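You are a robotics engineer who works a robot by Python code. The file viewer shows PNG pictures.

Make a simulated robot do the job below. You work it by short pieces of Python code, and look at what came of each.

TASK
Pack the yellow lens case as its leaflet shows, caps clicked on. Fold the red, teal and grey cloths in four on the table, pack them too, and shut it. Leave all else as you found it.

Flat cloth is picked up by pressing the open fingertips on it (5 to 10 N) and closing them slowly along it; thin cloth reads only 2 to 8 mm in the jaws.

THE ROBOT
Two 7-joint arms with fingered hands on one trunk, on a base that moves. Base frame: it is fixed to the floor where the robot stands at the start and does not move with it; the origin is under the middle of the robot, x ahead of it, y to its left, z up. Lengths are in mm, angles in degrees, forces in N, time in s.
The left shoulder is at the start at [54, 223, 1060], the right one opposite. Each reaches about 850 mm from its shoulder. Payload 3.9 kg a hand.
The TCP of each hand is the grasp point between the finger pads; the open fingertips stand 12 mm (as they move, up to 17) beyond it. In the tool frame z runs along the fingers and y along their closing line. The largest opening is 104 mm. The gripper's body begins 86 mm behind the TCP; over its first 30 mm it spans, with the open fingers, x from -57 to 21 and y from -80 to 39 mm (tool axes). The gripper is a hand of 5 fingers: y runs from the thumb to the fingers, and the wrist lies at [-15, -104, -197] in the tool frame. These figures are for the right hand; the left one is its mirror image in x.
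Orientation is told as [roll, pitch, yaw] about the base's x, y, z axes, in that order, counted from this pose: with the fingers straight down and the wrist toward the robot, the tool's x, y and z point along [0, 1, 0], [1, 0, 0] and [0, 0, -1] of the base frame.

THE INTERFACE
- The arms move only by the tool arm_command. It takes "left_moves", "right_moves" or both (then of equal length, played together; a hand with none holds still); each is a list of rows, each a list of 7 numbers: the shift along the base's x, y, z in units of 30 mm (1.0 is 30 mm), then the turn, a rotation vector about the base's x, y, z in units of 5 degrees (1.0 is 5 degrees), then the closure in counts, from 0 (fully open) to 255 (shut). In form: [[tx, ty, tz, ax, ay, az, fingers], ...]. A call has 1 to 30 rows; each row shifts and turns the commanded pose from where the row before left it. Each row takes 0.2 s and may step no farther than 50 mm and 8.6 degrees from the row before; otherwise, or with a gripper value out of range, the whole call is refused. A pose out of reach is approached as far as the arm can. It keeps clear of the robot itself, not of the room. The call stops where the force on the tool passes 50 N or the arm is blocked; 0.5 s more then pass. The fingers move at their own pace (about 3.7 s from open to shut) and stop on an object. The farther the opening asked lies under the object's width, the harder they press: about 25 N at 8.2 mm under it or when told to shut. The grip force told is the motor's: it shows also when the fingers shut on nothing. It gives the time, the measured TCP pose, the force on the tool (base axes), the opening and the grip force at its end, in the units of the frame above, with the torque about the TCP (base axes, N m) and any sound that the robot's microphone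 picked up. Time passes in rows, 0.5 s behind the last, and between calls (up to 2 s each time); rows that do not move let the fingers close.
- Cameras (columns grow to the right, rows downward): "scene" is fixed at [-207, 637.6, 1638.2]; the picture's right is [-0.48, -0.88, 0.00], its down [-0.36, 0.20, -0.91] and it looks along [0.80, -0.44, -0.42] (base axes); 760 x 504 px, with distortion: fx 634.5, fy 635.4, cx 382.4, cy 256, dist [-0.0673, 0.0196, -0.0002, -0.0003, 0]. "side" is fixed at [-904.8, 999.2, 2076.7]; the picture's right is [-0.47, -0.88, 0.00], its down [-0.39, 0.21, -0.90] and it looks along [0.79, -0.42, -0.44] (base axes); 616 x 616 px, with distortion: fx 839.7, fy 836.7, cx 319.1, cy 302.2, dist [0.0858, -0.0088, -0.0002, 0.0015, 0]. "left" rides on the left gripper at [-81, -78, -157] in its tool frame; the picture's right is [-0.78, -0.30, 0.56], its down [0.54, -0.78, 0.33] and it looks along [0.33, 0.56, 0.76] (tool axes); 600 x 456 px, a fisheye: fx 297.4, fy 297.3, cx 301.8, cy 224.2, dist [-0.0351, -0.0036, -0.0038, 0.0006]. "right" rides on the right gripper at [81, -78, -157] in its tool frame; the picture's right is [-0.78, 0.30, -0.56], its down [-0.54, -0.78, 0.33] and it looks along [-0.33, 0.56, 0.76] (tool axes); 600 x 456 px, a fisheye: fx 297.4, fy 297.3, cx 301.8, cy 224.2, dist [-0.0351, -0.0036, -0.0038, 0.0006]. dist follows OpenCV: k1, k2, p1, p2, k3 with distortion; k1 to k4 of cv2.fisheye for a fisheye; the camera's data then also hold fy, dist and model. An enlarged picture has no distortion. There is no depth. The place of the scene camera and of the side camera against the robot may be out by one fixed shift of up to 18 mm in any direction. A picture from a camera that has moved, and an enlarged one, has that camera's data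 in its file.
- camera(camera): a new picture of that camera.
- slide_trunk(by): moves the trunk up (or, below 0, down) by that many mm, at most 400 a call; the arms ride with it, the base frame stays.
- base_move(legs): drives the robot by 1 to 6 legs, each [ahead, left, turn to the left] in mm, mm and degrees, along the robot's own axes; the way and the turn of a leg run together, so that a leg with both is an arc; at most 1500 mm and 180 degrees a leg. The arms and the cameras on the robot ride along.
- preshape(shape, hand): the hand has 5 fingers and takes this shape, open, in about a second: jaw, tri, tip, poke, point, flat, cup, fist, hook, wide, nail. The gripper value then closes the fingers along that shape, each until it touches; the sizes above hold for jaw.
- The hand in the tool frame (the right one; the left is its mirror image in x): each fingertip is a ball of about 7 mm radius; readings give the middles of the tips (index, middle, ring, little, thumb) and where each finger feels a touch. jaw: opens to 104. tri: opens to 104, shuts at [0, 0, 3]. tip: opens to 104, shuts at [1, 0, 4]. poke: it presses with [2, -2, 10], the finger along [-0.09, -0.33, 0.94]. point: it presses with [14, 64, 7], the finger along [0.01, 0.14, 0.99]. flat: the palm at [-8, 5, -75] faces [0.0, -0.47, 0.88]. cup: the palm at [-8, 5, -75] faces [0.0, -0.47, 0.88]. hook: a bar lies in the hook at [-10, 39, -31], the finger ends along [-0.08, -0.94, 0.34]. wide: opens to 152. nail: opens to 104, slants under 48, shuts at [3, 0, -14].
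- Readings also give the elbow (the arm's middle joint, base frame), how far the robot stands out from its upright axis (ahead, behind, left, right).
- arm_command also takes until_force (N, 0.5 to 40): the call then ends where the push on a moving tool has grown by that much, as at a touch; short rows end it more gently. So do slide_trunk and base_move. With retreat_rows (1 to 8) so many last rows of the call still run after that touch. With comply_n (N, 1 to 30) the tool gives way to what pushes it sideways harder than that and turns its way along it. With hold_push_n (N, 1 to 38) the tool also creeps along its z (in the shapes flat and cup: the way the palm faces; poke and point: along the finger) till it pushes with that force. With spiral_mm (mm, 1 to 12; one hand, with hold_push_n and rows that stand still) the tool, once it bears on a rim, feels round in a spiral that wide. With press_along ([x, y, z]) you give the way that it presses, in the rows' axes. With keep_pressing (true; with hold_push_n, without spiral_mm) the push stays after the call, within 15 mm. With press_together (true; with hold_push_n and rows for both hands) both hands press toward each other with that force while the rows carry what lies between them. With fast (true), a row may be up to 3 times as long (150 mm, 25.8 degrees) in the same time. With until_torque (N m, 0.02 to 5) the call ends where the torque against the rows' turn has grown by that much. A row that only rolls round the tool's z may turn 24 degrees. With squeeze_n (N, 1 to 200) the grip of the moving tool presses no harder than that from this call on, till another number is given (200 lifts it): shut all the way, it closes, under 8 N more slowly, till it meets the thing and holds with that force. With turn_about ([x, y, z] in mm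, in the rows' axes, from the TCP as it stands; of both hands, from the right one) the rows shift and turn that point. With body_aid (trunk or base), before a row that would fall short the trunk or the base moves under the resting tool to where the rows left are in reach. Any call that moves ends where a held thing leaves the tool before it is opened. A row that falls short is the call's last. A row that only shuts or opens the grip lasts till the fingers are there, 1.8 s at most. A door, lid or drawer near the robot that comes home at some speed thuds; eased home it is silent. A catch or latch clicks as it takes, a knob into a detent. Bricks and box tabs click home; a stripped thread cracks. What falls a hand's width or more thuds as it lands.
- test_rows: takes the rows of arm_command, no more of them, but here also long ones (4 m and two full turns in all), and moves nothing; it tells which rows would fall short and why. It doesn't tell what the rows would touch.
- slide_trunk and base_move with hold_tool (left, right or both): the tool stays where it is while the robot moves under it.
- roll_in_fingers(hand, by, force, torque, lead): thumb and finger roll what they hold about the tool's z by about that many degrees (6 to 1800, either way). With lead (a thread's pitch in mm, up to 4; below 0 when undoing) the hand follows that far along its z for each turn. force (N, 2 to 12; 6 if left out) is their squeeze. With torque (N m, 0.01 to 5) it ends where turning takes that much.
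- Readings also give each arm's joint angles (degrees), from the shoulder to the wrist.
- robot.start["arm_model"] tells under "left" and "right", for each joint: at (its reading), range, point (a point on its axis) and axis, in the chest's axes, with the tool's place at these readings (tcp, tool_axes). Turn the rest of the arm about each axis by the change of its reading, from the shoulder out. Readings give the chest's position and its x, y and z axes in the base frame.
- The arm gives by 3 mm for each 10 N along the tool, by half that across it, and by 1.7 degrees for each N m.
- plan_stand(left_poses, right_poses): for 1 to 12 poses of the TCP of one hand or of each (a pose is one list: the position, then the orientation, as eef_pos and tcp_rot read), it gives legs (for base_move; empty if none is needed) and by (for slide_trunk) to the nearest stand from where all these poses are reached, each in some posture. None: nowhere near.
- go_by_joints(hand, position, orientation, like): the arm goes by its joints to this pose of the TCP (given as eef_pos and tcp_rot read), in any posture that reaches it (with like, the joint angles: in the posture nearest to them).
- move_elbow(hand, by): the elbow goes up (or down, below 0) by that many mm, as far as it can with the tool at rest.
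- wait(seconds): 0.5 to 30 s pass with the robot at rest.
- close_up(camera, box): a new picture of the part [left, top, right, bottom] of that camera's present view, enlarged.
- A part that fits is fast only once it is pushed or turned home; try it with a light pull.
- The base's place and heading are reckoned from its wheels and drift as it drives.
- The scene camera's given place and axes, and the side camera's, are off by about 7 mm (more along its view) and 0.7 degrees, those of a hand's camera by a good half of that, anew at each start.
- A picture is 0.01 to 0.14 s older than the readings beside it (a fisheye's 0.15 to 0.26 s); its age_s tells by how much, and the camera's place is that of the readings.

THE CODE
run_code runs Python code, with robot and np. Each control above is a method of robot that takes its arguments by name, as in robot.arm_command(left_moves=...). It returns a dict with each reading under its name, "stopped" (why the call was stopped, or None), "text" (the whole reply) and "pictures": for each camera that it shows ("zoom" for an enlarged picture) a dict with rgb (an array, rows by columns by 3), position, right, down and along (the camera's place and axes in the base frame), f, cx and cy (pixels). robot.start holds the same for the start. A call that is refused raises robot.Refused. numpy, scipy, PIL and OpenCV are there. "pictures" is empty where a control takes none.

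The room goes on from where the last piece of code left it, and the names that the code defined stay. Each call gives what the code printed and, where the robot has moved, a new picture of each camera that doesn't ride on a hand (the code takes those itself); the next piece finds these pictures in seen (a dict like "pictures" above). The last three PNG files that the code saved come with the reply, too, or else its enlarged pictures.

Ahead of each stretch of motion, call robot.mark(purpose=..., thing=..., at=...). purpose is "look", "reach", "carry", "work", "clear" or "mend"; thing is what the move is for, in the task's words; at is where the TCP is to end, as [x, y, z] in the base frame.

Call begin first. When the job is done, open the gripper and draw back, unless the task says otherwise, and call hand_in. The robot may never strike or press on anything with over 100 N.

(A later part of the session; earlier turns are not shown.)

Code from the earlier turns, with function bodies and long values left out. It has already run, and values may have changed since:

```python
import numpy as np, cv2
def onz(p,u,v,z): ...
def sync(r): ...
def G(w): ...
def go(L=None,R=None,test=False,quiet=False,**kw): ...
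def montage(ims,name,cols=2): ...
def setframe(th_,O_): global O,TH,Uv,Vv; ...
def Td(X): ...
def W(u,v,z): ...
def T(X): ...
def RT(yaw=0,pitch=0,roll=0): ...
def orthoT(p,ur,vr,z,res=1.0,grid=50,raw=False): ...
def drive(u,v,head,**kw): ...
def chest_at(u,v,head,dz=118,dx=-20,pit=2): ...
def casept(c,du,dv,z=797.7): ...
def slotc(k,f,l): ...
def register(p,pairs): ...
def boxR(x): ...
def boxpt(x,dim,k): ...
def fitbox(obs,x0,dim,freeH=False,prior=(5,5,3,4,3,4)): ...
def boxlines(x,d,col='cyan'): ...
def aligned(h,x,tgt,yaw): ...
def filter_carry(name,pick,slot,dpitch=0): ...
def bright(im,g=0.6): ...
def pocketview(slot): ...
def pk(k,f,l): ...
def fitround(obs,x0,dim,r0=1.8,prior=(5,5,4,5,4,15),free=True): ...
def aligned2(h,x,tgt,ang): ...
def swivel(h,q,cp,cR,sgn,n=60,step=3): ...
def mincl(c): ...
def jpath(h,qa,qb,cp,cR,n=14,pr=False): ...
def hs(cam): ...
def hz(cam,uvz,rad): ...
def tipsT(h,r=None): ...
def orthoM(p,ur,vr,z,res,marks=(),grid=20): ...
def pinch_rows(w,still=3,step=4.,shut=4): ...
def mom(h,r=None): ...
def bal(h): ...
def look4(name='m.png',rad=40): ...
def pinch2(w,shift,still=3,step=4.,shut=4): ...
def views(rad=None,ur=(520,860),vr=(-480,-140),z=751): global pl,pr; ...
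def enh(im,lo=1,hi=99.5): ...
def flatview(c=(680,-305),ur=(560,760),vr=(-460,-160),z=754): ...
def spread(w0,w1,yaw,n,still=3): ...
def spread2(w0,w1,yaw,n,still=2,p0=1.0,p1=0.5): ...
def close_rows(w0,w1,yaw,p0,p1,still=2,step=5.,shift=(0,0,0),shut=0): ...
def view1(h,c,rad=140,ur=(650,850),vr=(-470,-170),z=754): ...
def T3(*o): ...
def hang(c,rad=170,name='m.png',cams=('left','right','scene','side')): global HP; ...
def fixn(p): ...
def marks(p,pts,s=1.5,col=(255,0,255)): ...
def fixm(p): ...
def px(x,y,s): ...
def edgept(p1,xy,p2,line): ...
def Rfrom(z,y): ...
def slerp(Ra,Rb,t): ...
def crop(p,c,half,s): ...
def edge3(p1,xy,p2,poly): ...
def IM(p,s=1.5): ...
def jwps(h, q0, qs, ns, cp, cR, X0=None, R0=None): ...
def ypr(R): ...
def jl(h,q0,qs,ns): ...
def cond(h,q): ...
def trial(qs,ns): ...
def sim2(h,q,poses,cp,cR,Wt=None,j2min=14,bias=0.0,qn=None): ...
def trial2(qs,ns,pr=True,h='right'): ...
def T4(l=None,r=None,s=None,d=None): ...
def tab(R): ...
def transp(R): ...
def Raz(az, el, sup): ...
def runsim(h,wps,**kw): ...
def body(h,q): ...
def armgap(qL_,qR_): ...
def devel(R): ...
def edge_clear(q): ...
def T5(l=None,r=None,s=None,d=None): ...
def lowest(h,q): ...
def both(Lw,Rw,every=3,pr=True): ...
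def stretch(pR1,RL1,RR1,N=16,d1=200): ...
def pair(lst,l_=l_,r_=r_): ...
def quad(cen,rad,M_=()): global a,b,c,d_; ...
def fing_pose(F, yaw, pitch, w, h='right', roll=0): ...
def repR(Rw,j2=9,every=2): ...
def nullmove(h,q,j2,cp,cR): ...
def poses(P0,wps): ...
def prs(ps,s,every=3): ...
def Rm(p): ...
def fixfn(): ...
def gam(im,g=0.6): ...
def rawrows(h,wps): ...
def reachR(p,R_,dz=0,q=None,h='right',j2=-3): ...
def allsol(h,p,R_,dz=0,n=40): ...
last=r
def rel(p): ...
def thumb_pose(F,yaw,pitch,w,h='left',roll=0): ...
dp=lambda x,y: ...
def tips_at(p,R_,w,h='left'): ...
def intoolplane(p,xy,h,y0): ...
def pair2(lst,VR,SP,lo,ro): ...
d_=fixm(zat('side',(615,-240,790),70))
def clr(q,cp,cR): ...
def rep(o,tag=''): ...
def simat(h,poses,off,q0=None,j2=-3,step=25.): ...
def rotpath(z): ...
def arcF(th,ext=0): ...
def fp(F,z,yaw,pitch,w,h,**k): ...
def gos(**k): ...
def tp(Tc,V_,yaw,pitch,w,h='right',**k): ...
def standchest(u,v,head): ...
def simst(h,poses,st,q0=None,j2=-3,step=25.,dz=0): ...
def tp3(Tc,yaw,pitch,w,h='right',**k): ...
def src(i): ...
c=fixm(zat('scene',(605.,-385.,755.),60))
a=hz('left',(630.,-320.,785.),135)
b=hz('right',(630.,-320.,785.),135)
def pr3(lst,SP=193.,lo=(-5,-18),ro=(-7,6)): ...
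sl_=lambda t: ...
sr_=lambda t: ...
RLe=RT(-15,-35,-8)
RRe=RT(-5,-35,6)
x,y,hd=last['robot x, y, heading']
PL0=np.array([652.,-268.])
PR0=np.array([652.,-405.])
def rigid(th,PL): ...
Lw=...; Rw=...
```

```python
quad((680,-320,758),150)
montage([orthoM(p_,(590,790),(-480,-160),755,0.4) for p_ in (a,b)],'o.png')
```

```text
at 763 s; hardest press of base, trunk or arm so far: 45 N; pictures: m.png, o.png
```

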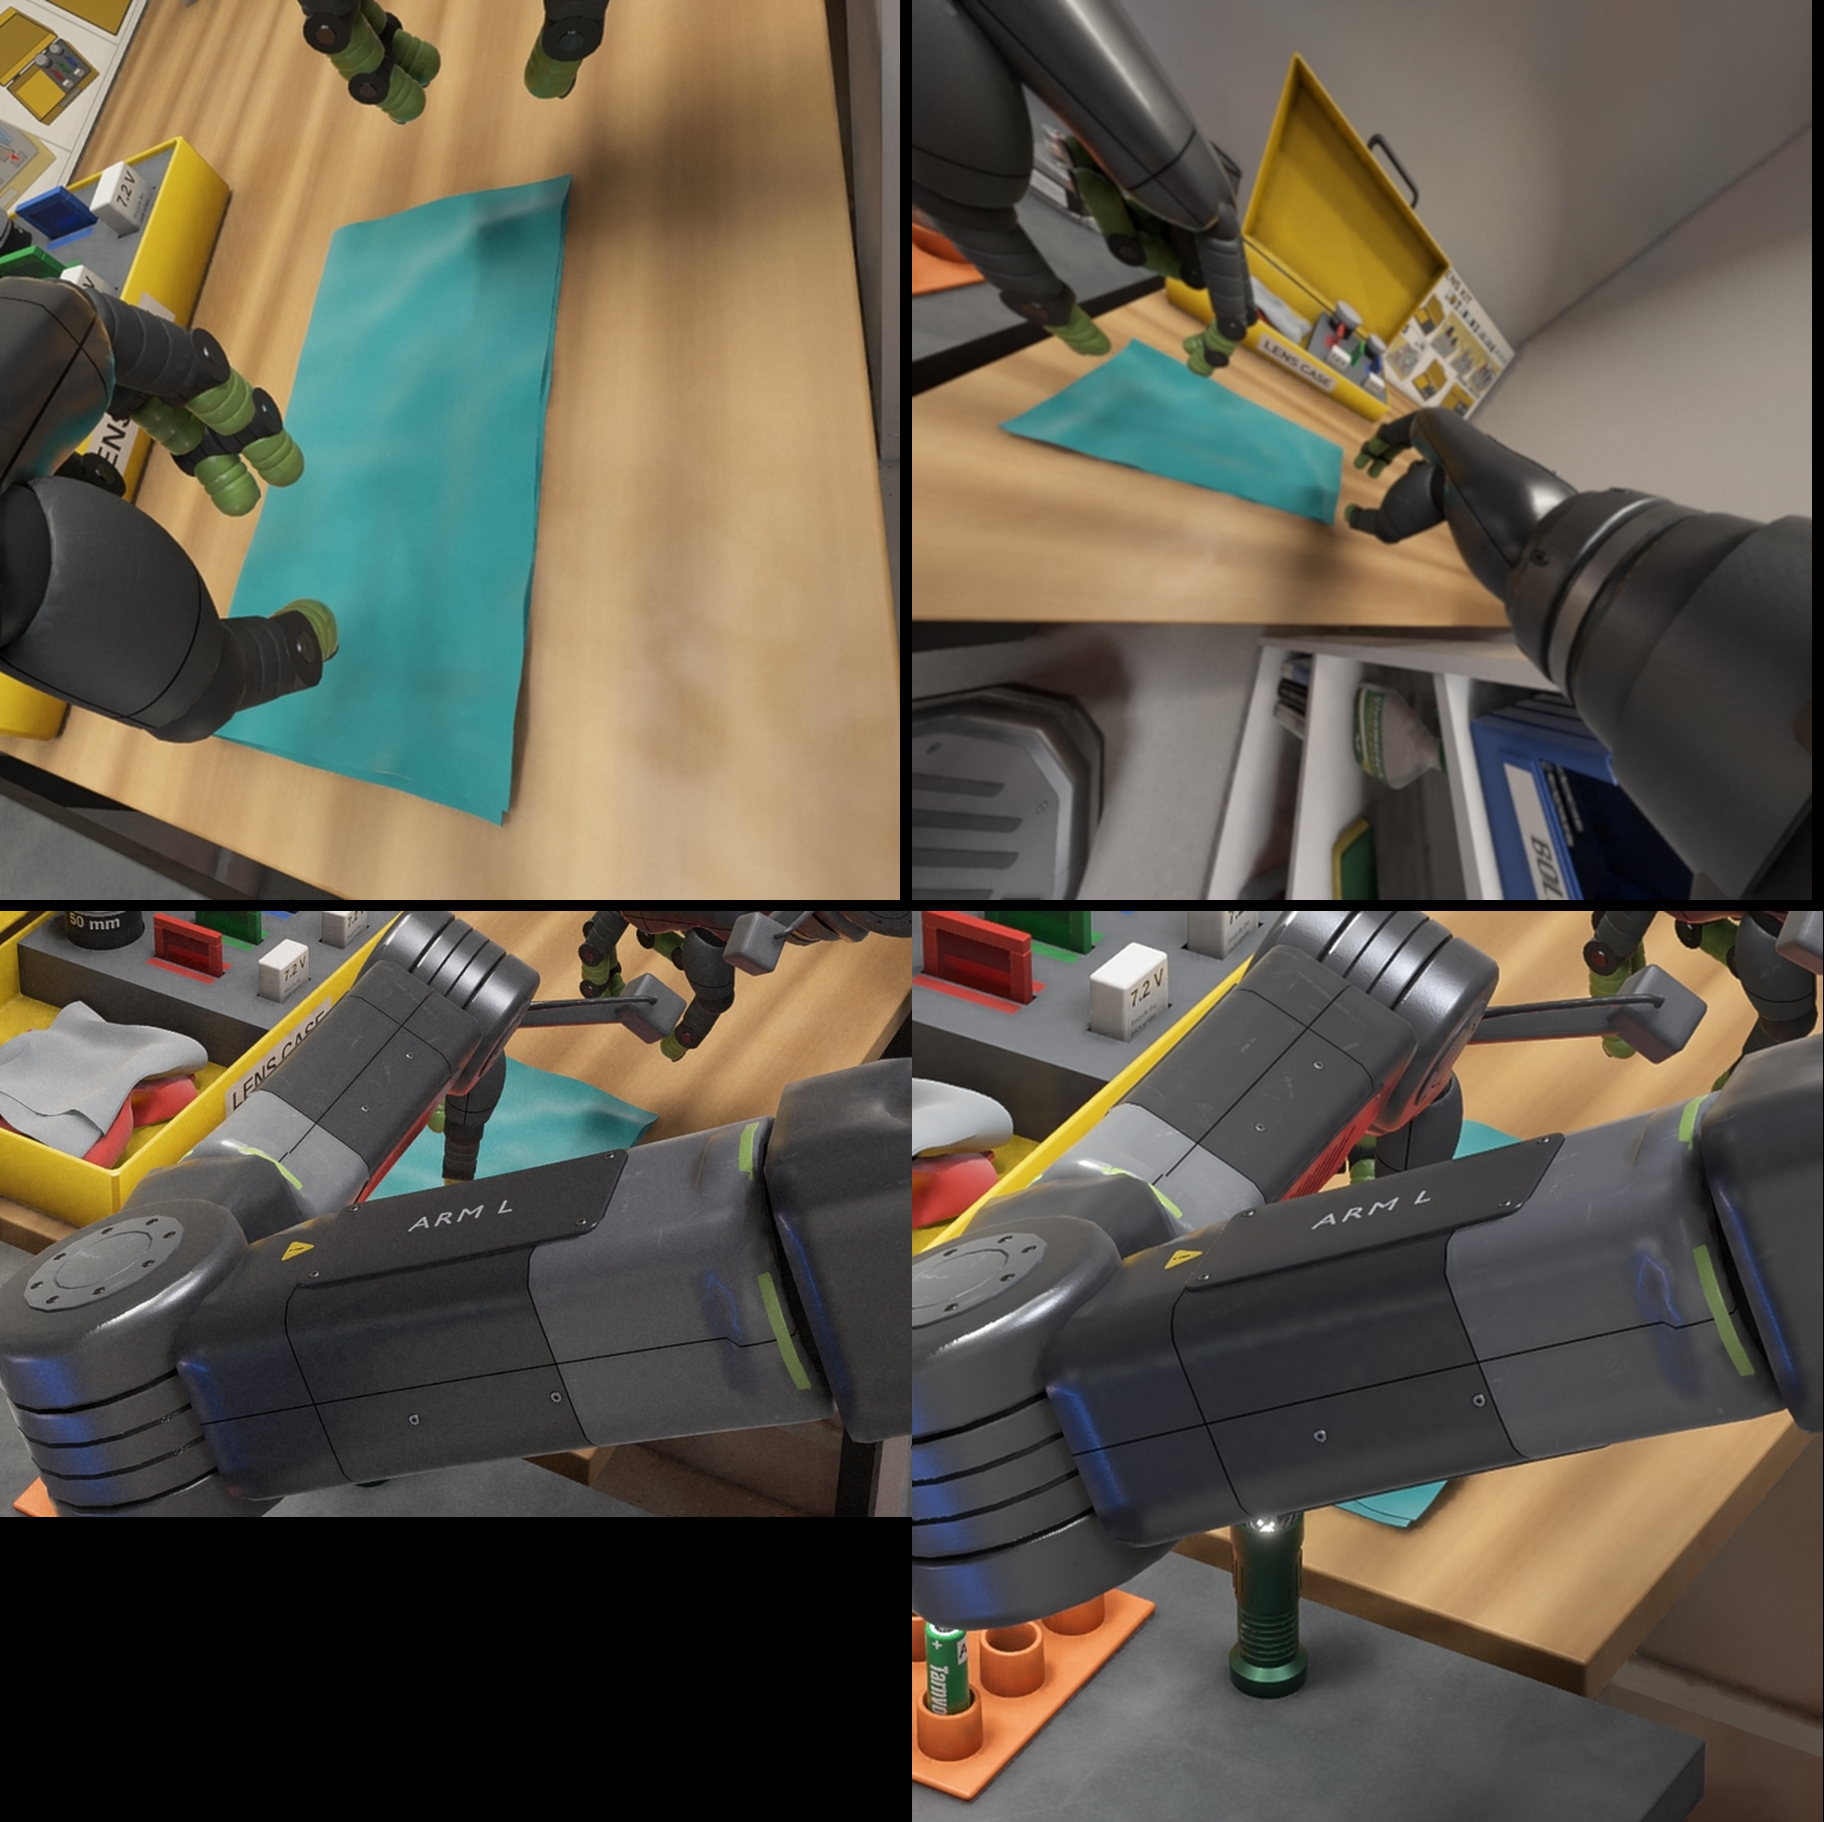

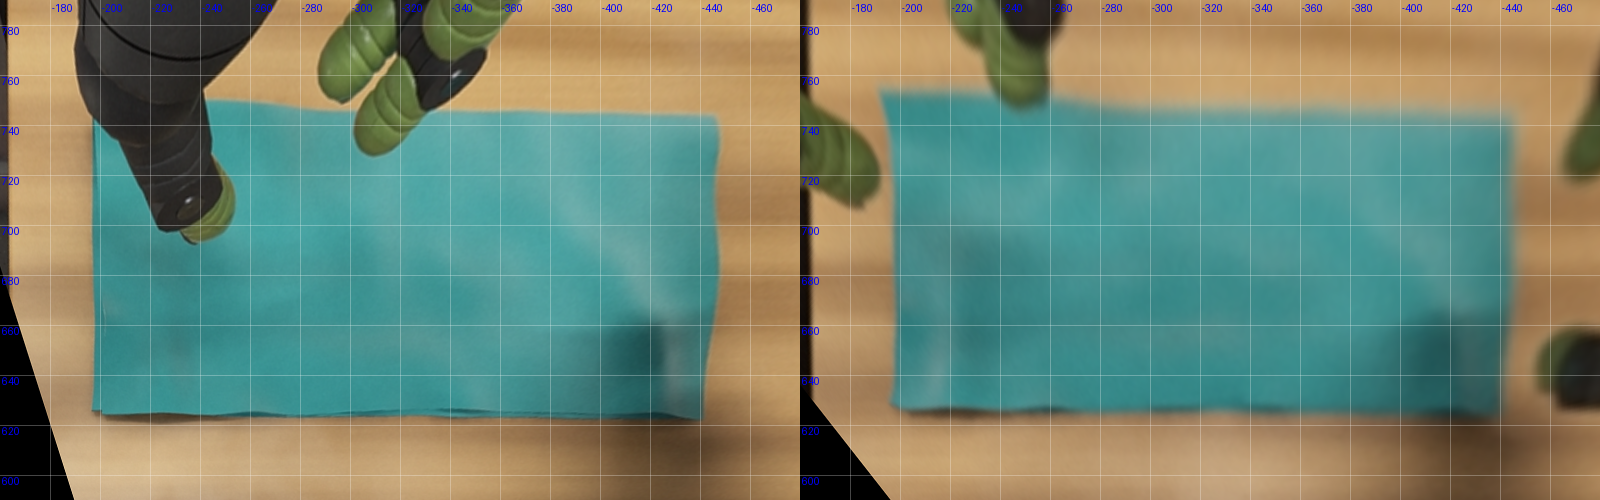

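```python
PL0=np.array([654.,-265.]); PR0=np.array([654.,-409.]); Vf=-330
def rigid(th,PL,ext=0):
    v=PR0-PL0; v=v*(1+ext/np.linalg.norm(v)); c_,s_=np.cos(np.radians(th)),np.sin(np.radians(th))
    return np.array(PL)+np.array([c_*v[0]+s_*v[1],-s_*v[0]+c_*v[1]])
Lw=[fp(PL0,790,-76,6,32,'left',n=5),fp(PL0,766,-78,8,32,'left',n=3)]
Rw=[fp(PR0,790,-10,4,32,'right',n=5),fp(PR0,766,-10,8,32,'right',n=3)]
def turnwps(z,ks):
    Ls=[];Rs=[]
    for k in ks:
        t=k/5; PL=PL0+(np.array([689.,Vf])-PL0)*t
        Ls.append(fp(PL,z[0],-78-24*t,8,32,'left',n=3)); Rs.append(fp(rigid(90*t,PL,3*t),z[1],-10-8*t,8,32,'right',n=3))
    return Ls,Rs
Ls,Rs=turnwps((766,766),(1,2,3))
robot.mark(purpose='reach',thing='teal cloth',at=[float(x) for x in W(*Rw[-1]['p'])])
r=gos(L=Lw,R=Rw)
robot.mark(purpose='work',thing='teal cloth',at=[float(x) for x in W(522,-321,766)])
r=gos(L=[dict(n=6)]+Ls,R=[dict(n=6)]+Rs,hold_push_n=5,press_along=[0,0,-1]); sync(r)
print(tipsT('left')[[0,1,4]],tipsT('right')[[0,1,4]])
quad((650,-345,758),150)
p1=hz('left',(650,-345,758),170);p2=hz('right',(650,-345,758),170)
montage([orthoM(p_,(480,820),(-520,-200),756,0.4) for p_ in (p1,p2)],'o.png')
```

```text
t 765.2 stopped: 
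L UVz [ 646.9 -244.1  773.2] ypr [-78.1   8.   -0.1] F [1.6 0.4 0.4] w 31.1 gf 0.2 elb [ 569.  116. 1062.] q [ 69.  26. -93.  86.  69. -47.   1.]
R UVz [ 632.6 -402.6  773. ] ypr [-10.1   7.8   0.2] F [-0.3  0.8  0.6] w 31.1 gf 0.0 elb [ 271. -472.  896.] q [ 26.  15. -28.  96.  13. -84.  24.]
  > hardest press of base, trunk or arm so far: 45 N
  > stops so far: 1
t 768.8 stopped: 
L UVz [ 672.7 -282.6  765.9] ypr [-92.2   7.6   0.1] F [1.  1.8 6.2] w 31.8 gf 0.1 elb [ 570.   61. 1053.] q [ 68.  16. -89.  68.  85. -50. -30.]
R UVz [ 536.4 -382.7  765.5] ypr [-14.7   7.4  -0.2] F [ 1.4 -0.3  6.2] w 31.8 gf 0.0 elb [ 188. -470.  873.] q [ 11.  18. -28. 116.   5. -88.  32.]
  > hardest press of base, trunk or arm so far: 45 N
  > stops so far: 1
[[ 662.6 -304.3  758.6]
 [ 680.7 -305.2  758.4]
 [ 672.6 -258.5  766.1]] [[ 559.6 -380.1  758.7]
 [ 555.5 -397.4  758.6]
 [ 512.9 -377.5  765.9]]
at 769 s; hardest press of base, trunk or arm so far: 45 N; pictures: scene, side, m.png, o.png
```

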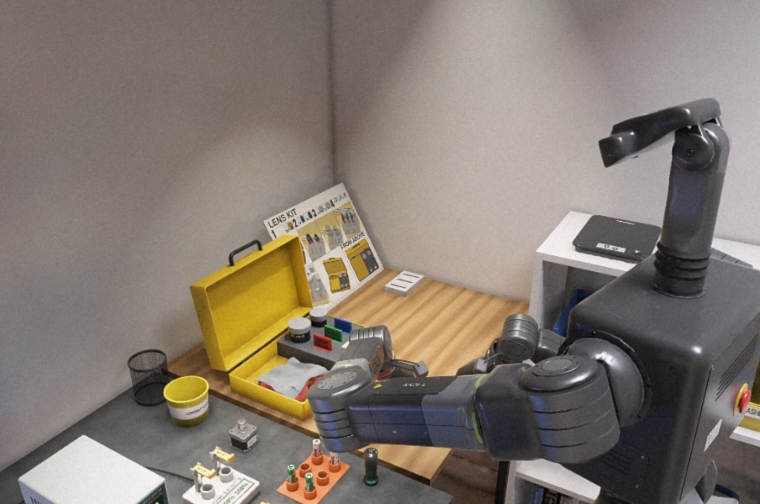

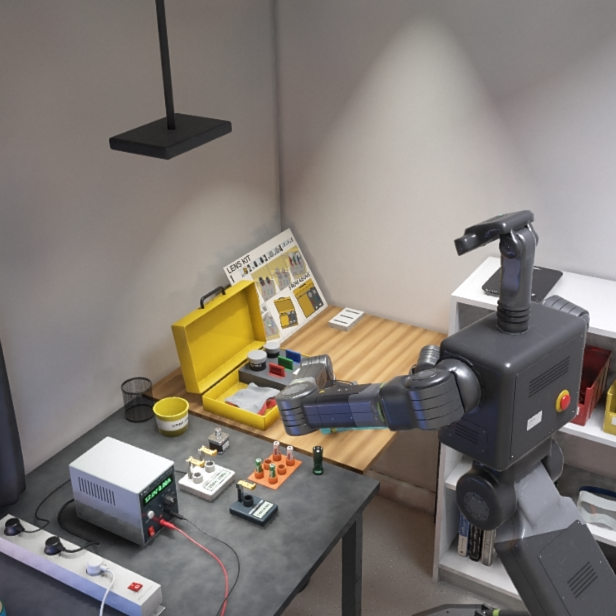

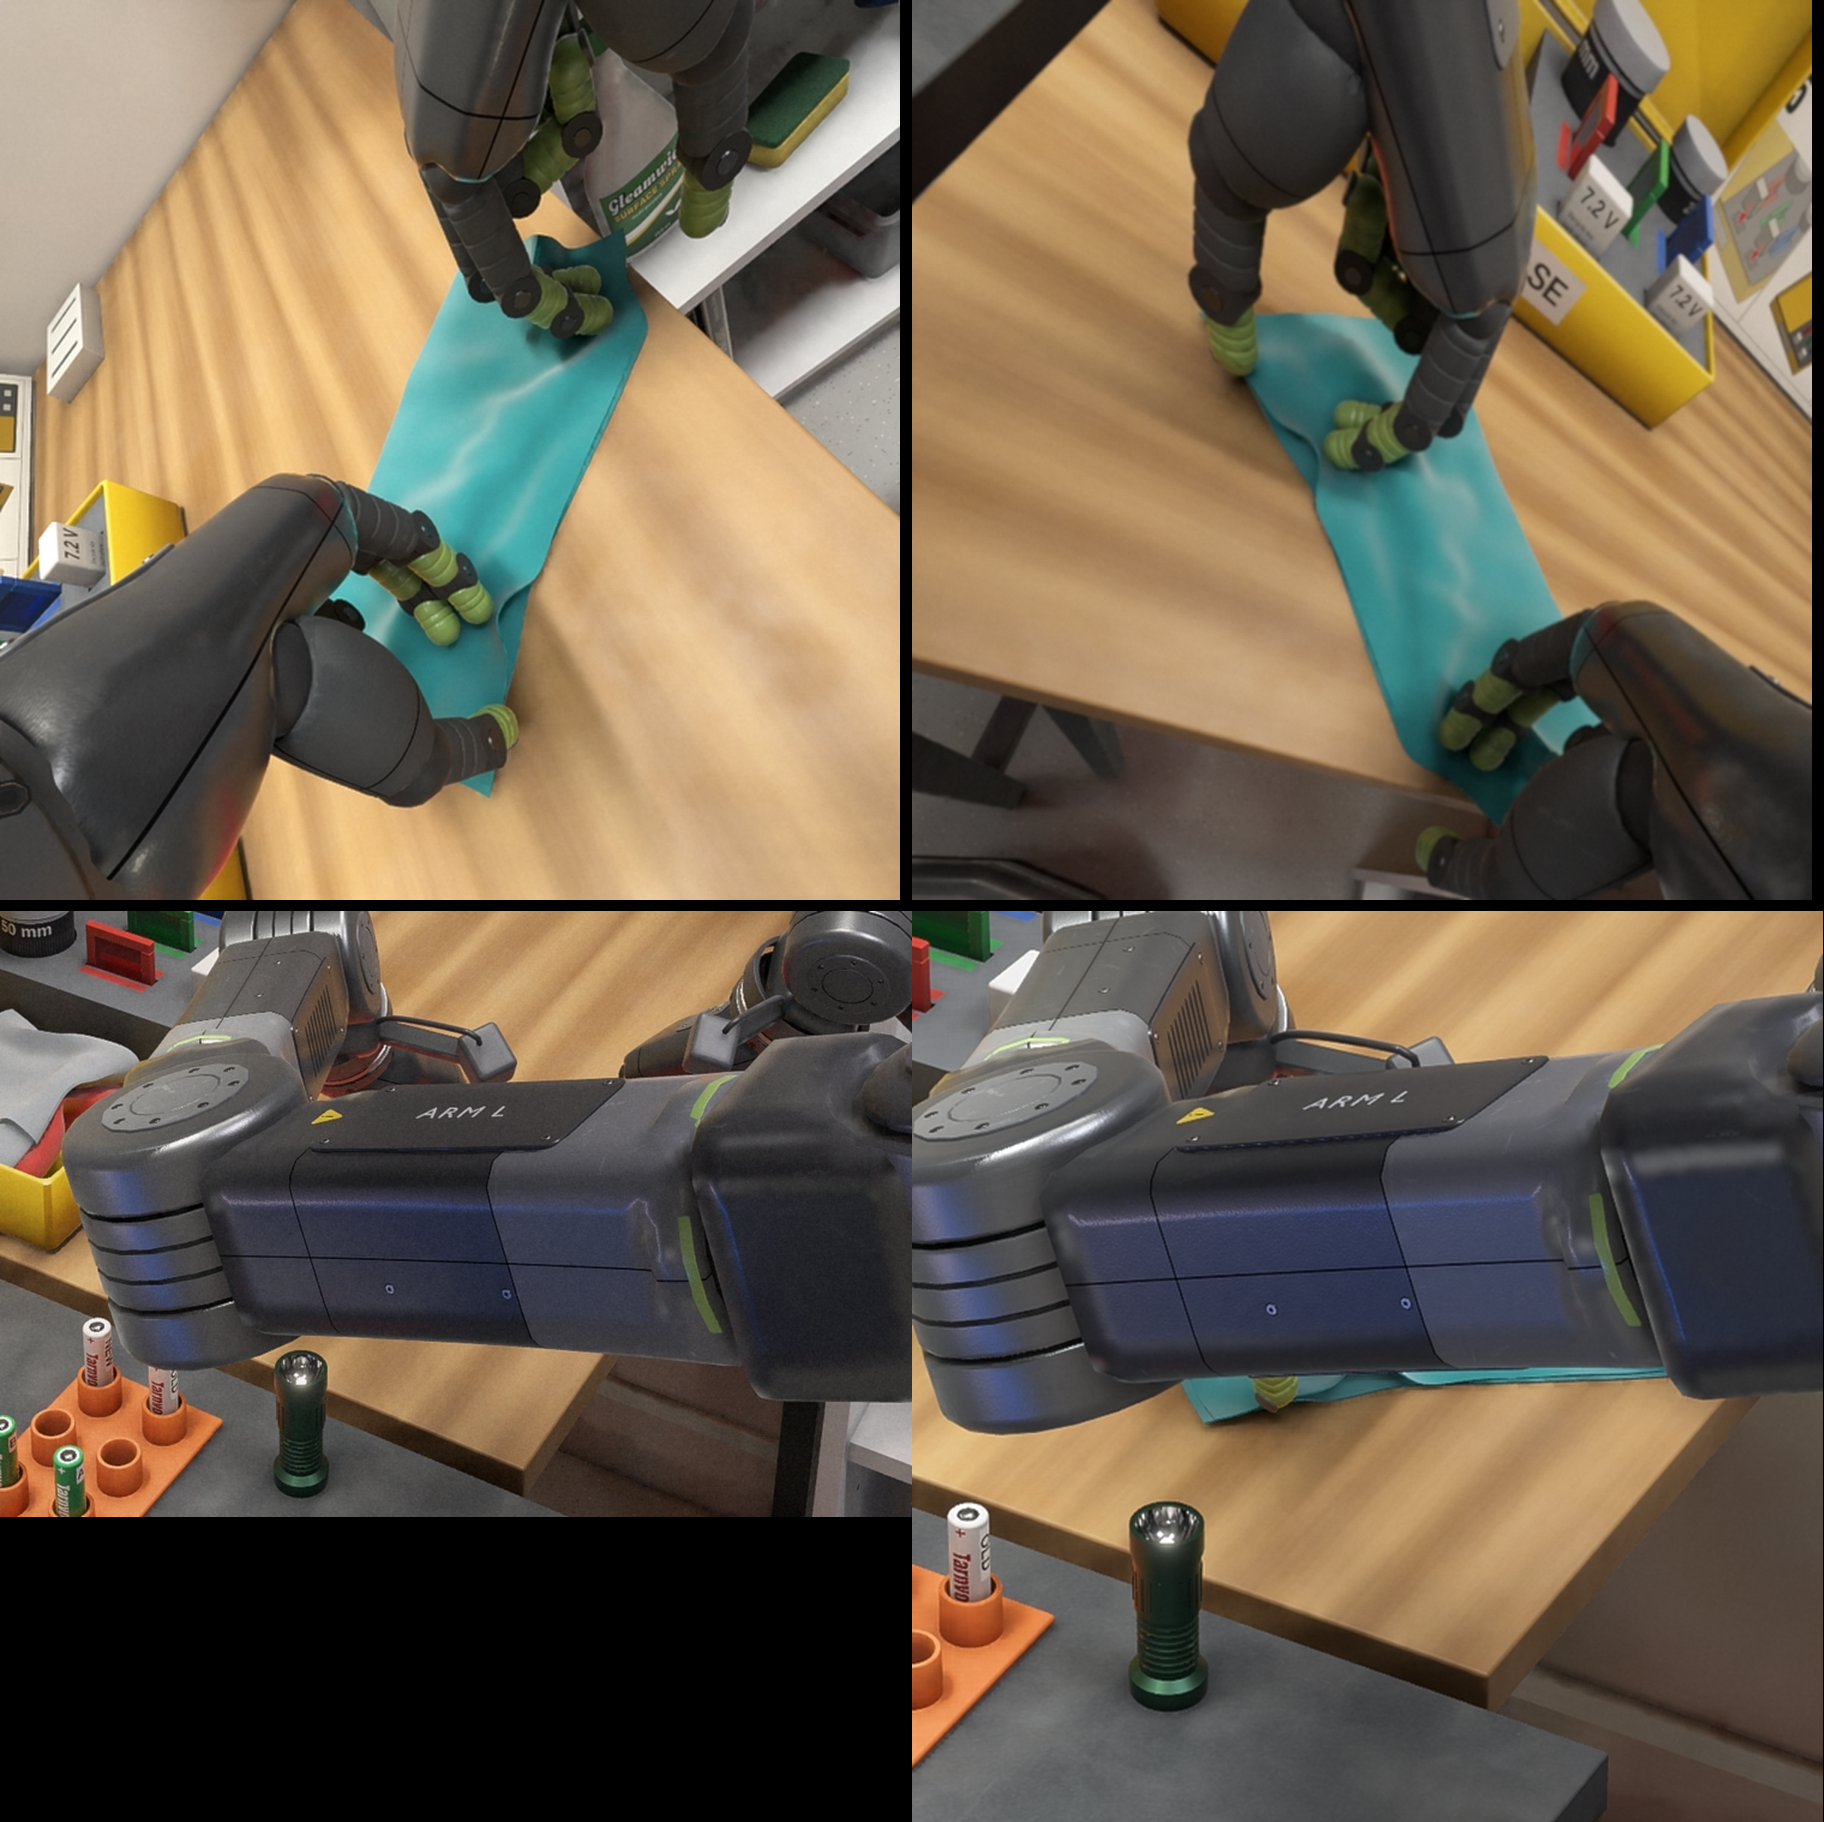

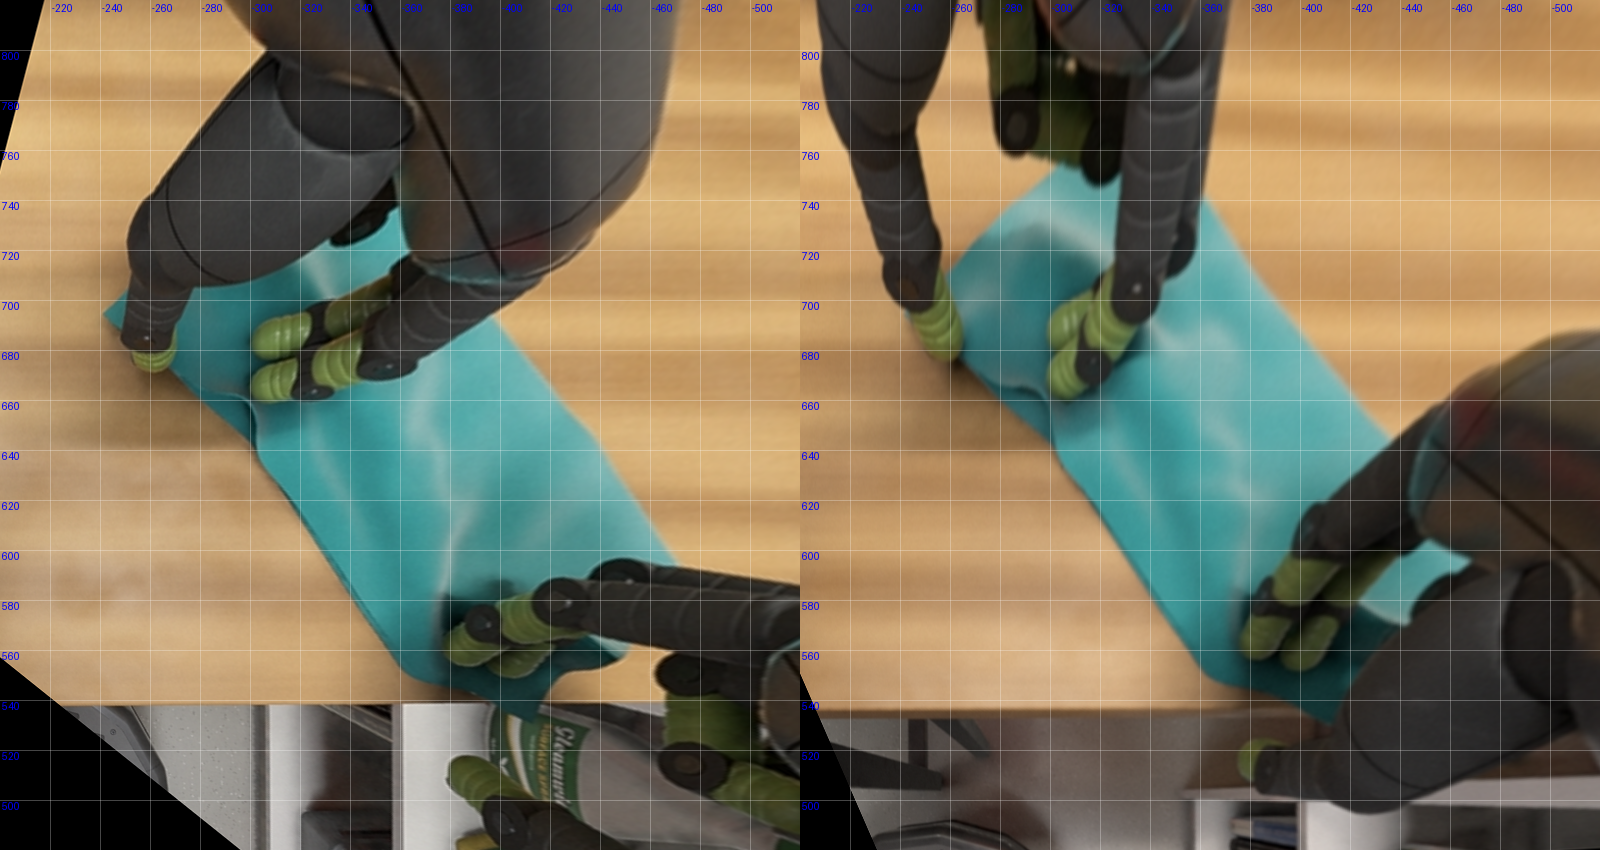

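```python
def f1(tip,F,z,yaw,pitch,roll,h,**k):
    R_=RT(yaw,pitch,roll); off=np.array(last[h+'_fingertips'][tip],float)
    return dict(p=tuple(np.array([F[0],F[1],z])-Td(R_@off)),R=R_,**k)
sync(last)
tl=tipsT('left')[1]; tr=tipsT('right')[0]
Ls=[f1(1,tl,tl[2],-92,8,-11,'left',n=3)]; Rs=[f1(0,tr,tr[2],-15,8,-11,'right',n=3)]
for (pl_,pr_,yl_,yr_) in [((684.5,-315),(550.7,-363.8),-95,-18),((688.2,-325),(547.2,-346),-98,-21),((692.5,-335),(549.5,-328),-100,-24)]:
    Ls.append(f1(1,pl_,tl[2],yl_,8,-11,'left',n=3)); Rs.append(f1(0,pr_,tr[2],yr_,8,-11,'right',n=3))
sl,sr=both(Ls,Rs,3)
t=go(L=Ls,R=Rs,test=True)
print(lowest('left',sl[-1][0]),lowest('right',sr[-1][0]))
```

```text
2 L [ 674 -283  768] [ 67  11 -84  54  97 -59 -39] R [ 537 -382  767] [ 15  16 -35 113  -4 -96  31] elbR [ 212 -463  874] d 169 81 shelf 112 err 0.00 0.00
5 L [ 679 -292  768] [ 68   8 -84  48  99 -61 -45] R [ 528 -364  767] [ 14  14 -37 114  -7 -98  34] elbR [ 210 -449  870] d 167 87 shelf 126 err 0.00 0.00
8 L [ 683 -302  768] [ 68   3 -83  40 100 -64 -51] R [ 524 -345  767] [  14   11  -39  113  -11 -101   37] elbR [ 214 -432  866] d 165 93 shelf 143 err 0.00 0.00
11 L [ 689 -312  768] [ 69  -1 -82  31 102 -66 -57] R [ 527 -326  767] [  14    8  -41  111  -15 -103   40] elbR [ 222 -414  865] d 162 97 shelf 161 err 0.00 0.00
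12 rows: every row is in reach
left fingertips at the last pose, as now bent (base frame): [[754.0, 64.0, 760.0], [770.0, 71.0, 756.0], [787.0, 101.0, 815.0], [798.0, 107.0, 819.0], [745.0, 111.0, 766.0]]
right fingertips at the last pose, as now bent (base frame): [[644.0, 2.0, 755.0], [647.0, -16.0, 759.0], [627.0, -23.0, 825.0], [629.0, -32.0, 833.0], [600.0, -14.0, 765.0]]
(749, 'fing', (690, -313)) (749, 'fing', (528, -325))
at 769 s; hardest press of base, trunk or arm so far: 45 N; pictures: scene, side
```

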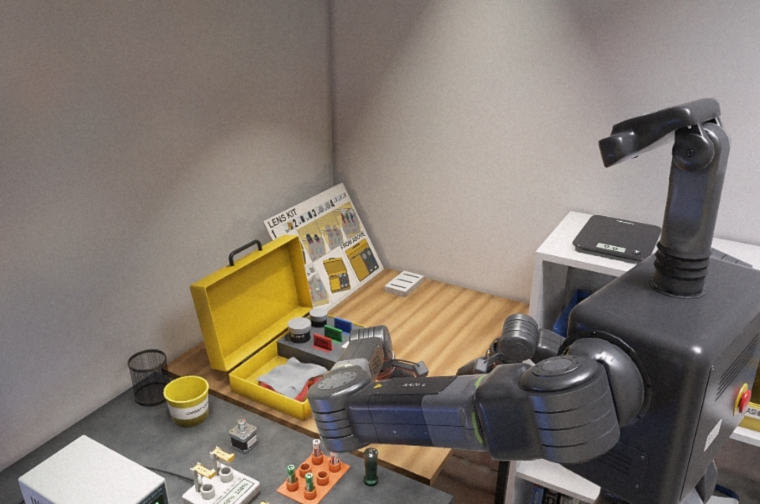

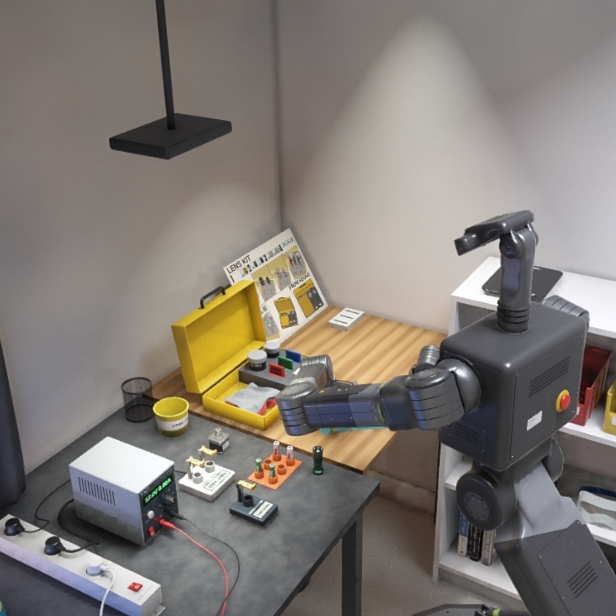

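```python
Ls=[f1(1,tl,tl[2],-92,8,-10,'left',n=3)]; Rs=[f1(0,tr,tr[2],-15,8,-10,'right',n=3)]
for (pl_,pr_,yl_,yr_) in [((684.5,-313),(550.7,-361.8),-94,-17),((688.2,-321),(547.2,-342),-96,-19),((692.5,-329),(549.5,-322),-97,-20)]:
    Ls.append(f1(1,pl_,tl[2],yl_,8,-10,'left',n=3)); Rs.append(f1(0,pr_,tr[2],yr_,8,-10,'right',n=3))
r=gos(L=Ls,R=Rs,hold_push_n=4,press_along=[0,0,-1]); sync(r)
print(tipsT('left')[[0,1,4]],tipsT('right')[[0,1,4]])
quad((630,-350,758),150)
p1=hz('left',(630,-350,758),170);p2=hz('right',(630,-350,758),170)
montage([orthoM(p_,(480,820),(-520,-200),756,0.4) for p_ in (p1,p2)],'o.png')
```

```text
t 771.8 stopped: 
L UVz [ 687.4 -305.   767.4] ypr [-96.9   8.1 -10. ] F [1.5 1.4 4.3] w 32.9 gf 0.1 elb [ 558.  -10. 1051.] q [ 68.   4. -82.  42.  98. -63. -49.]
R UVz [ 526.1 -321.3  766.7] ypr [-20.4   8.2  -9.8] F [-0.3 -0.4  4.1] w 32.5 gf 0.0 elb [ 217. -416.  864.] q [  14.    8.  -40.  113.  -13. -101.   38.]
  > hardest press of base, trunk or arm so far: 45 N
  > stops so far: 1
[[ 675.  -325.9  761.6]
 [ 692.9 -329.4  758.3]
 [ 688.8 -281.   768. ]] [[ 548.4 -321.2  758.3]
 [ 543.6 -338.3  761.1]
 [ 503.1 -314.2  767.6]]
at 772 s; hardest press of base, trunk or arm so far: 45 N; pictures: scene, side, m.png, o.png
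```

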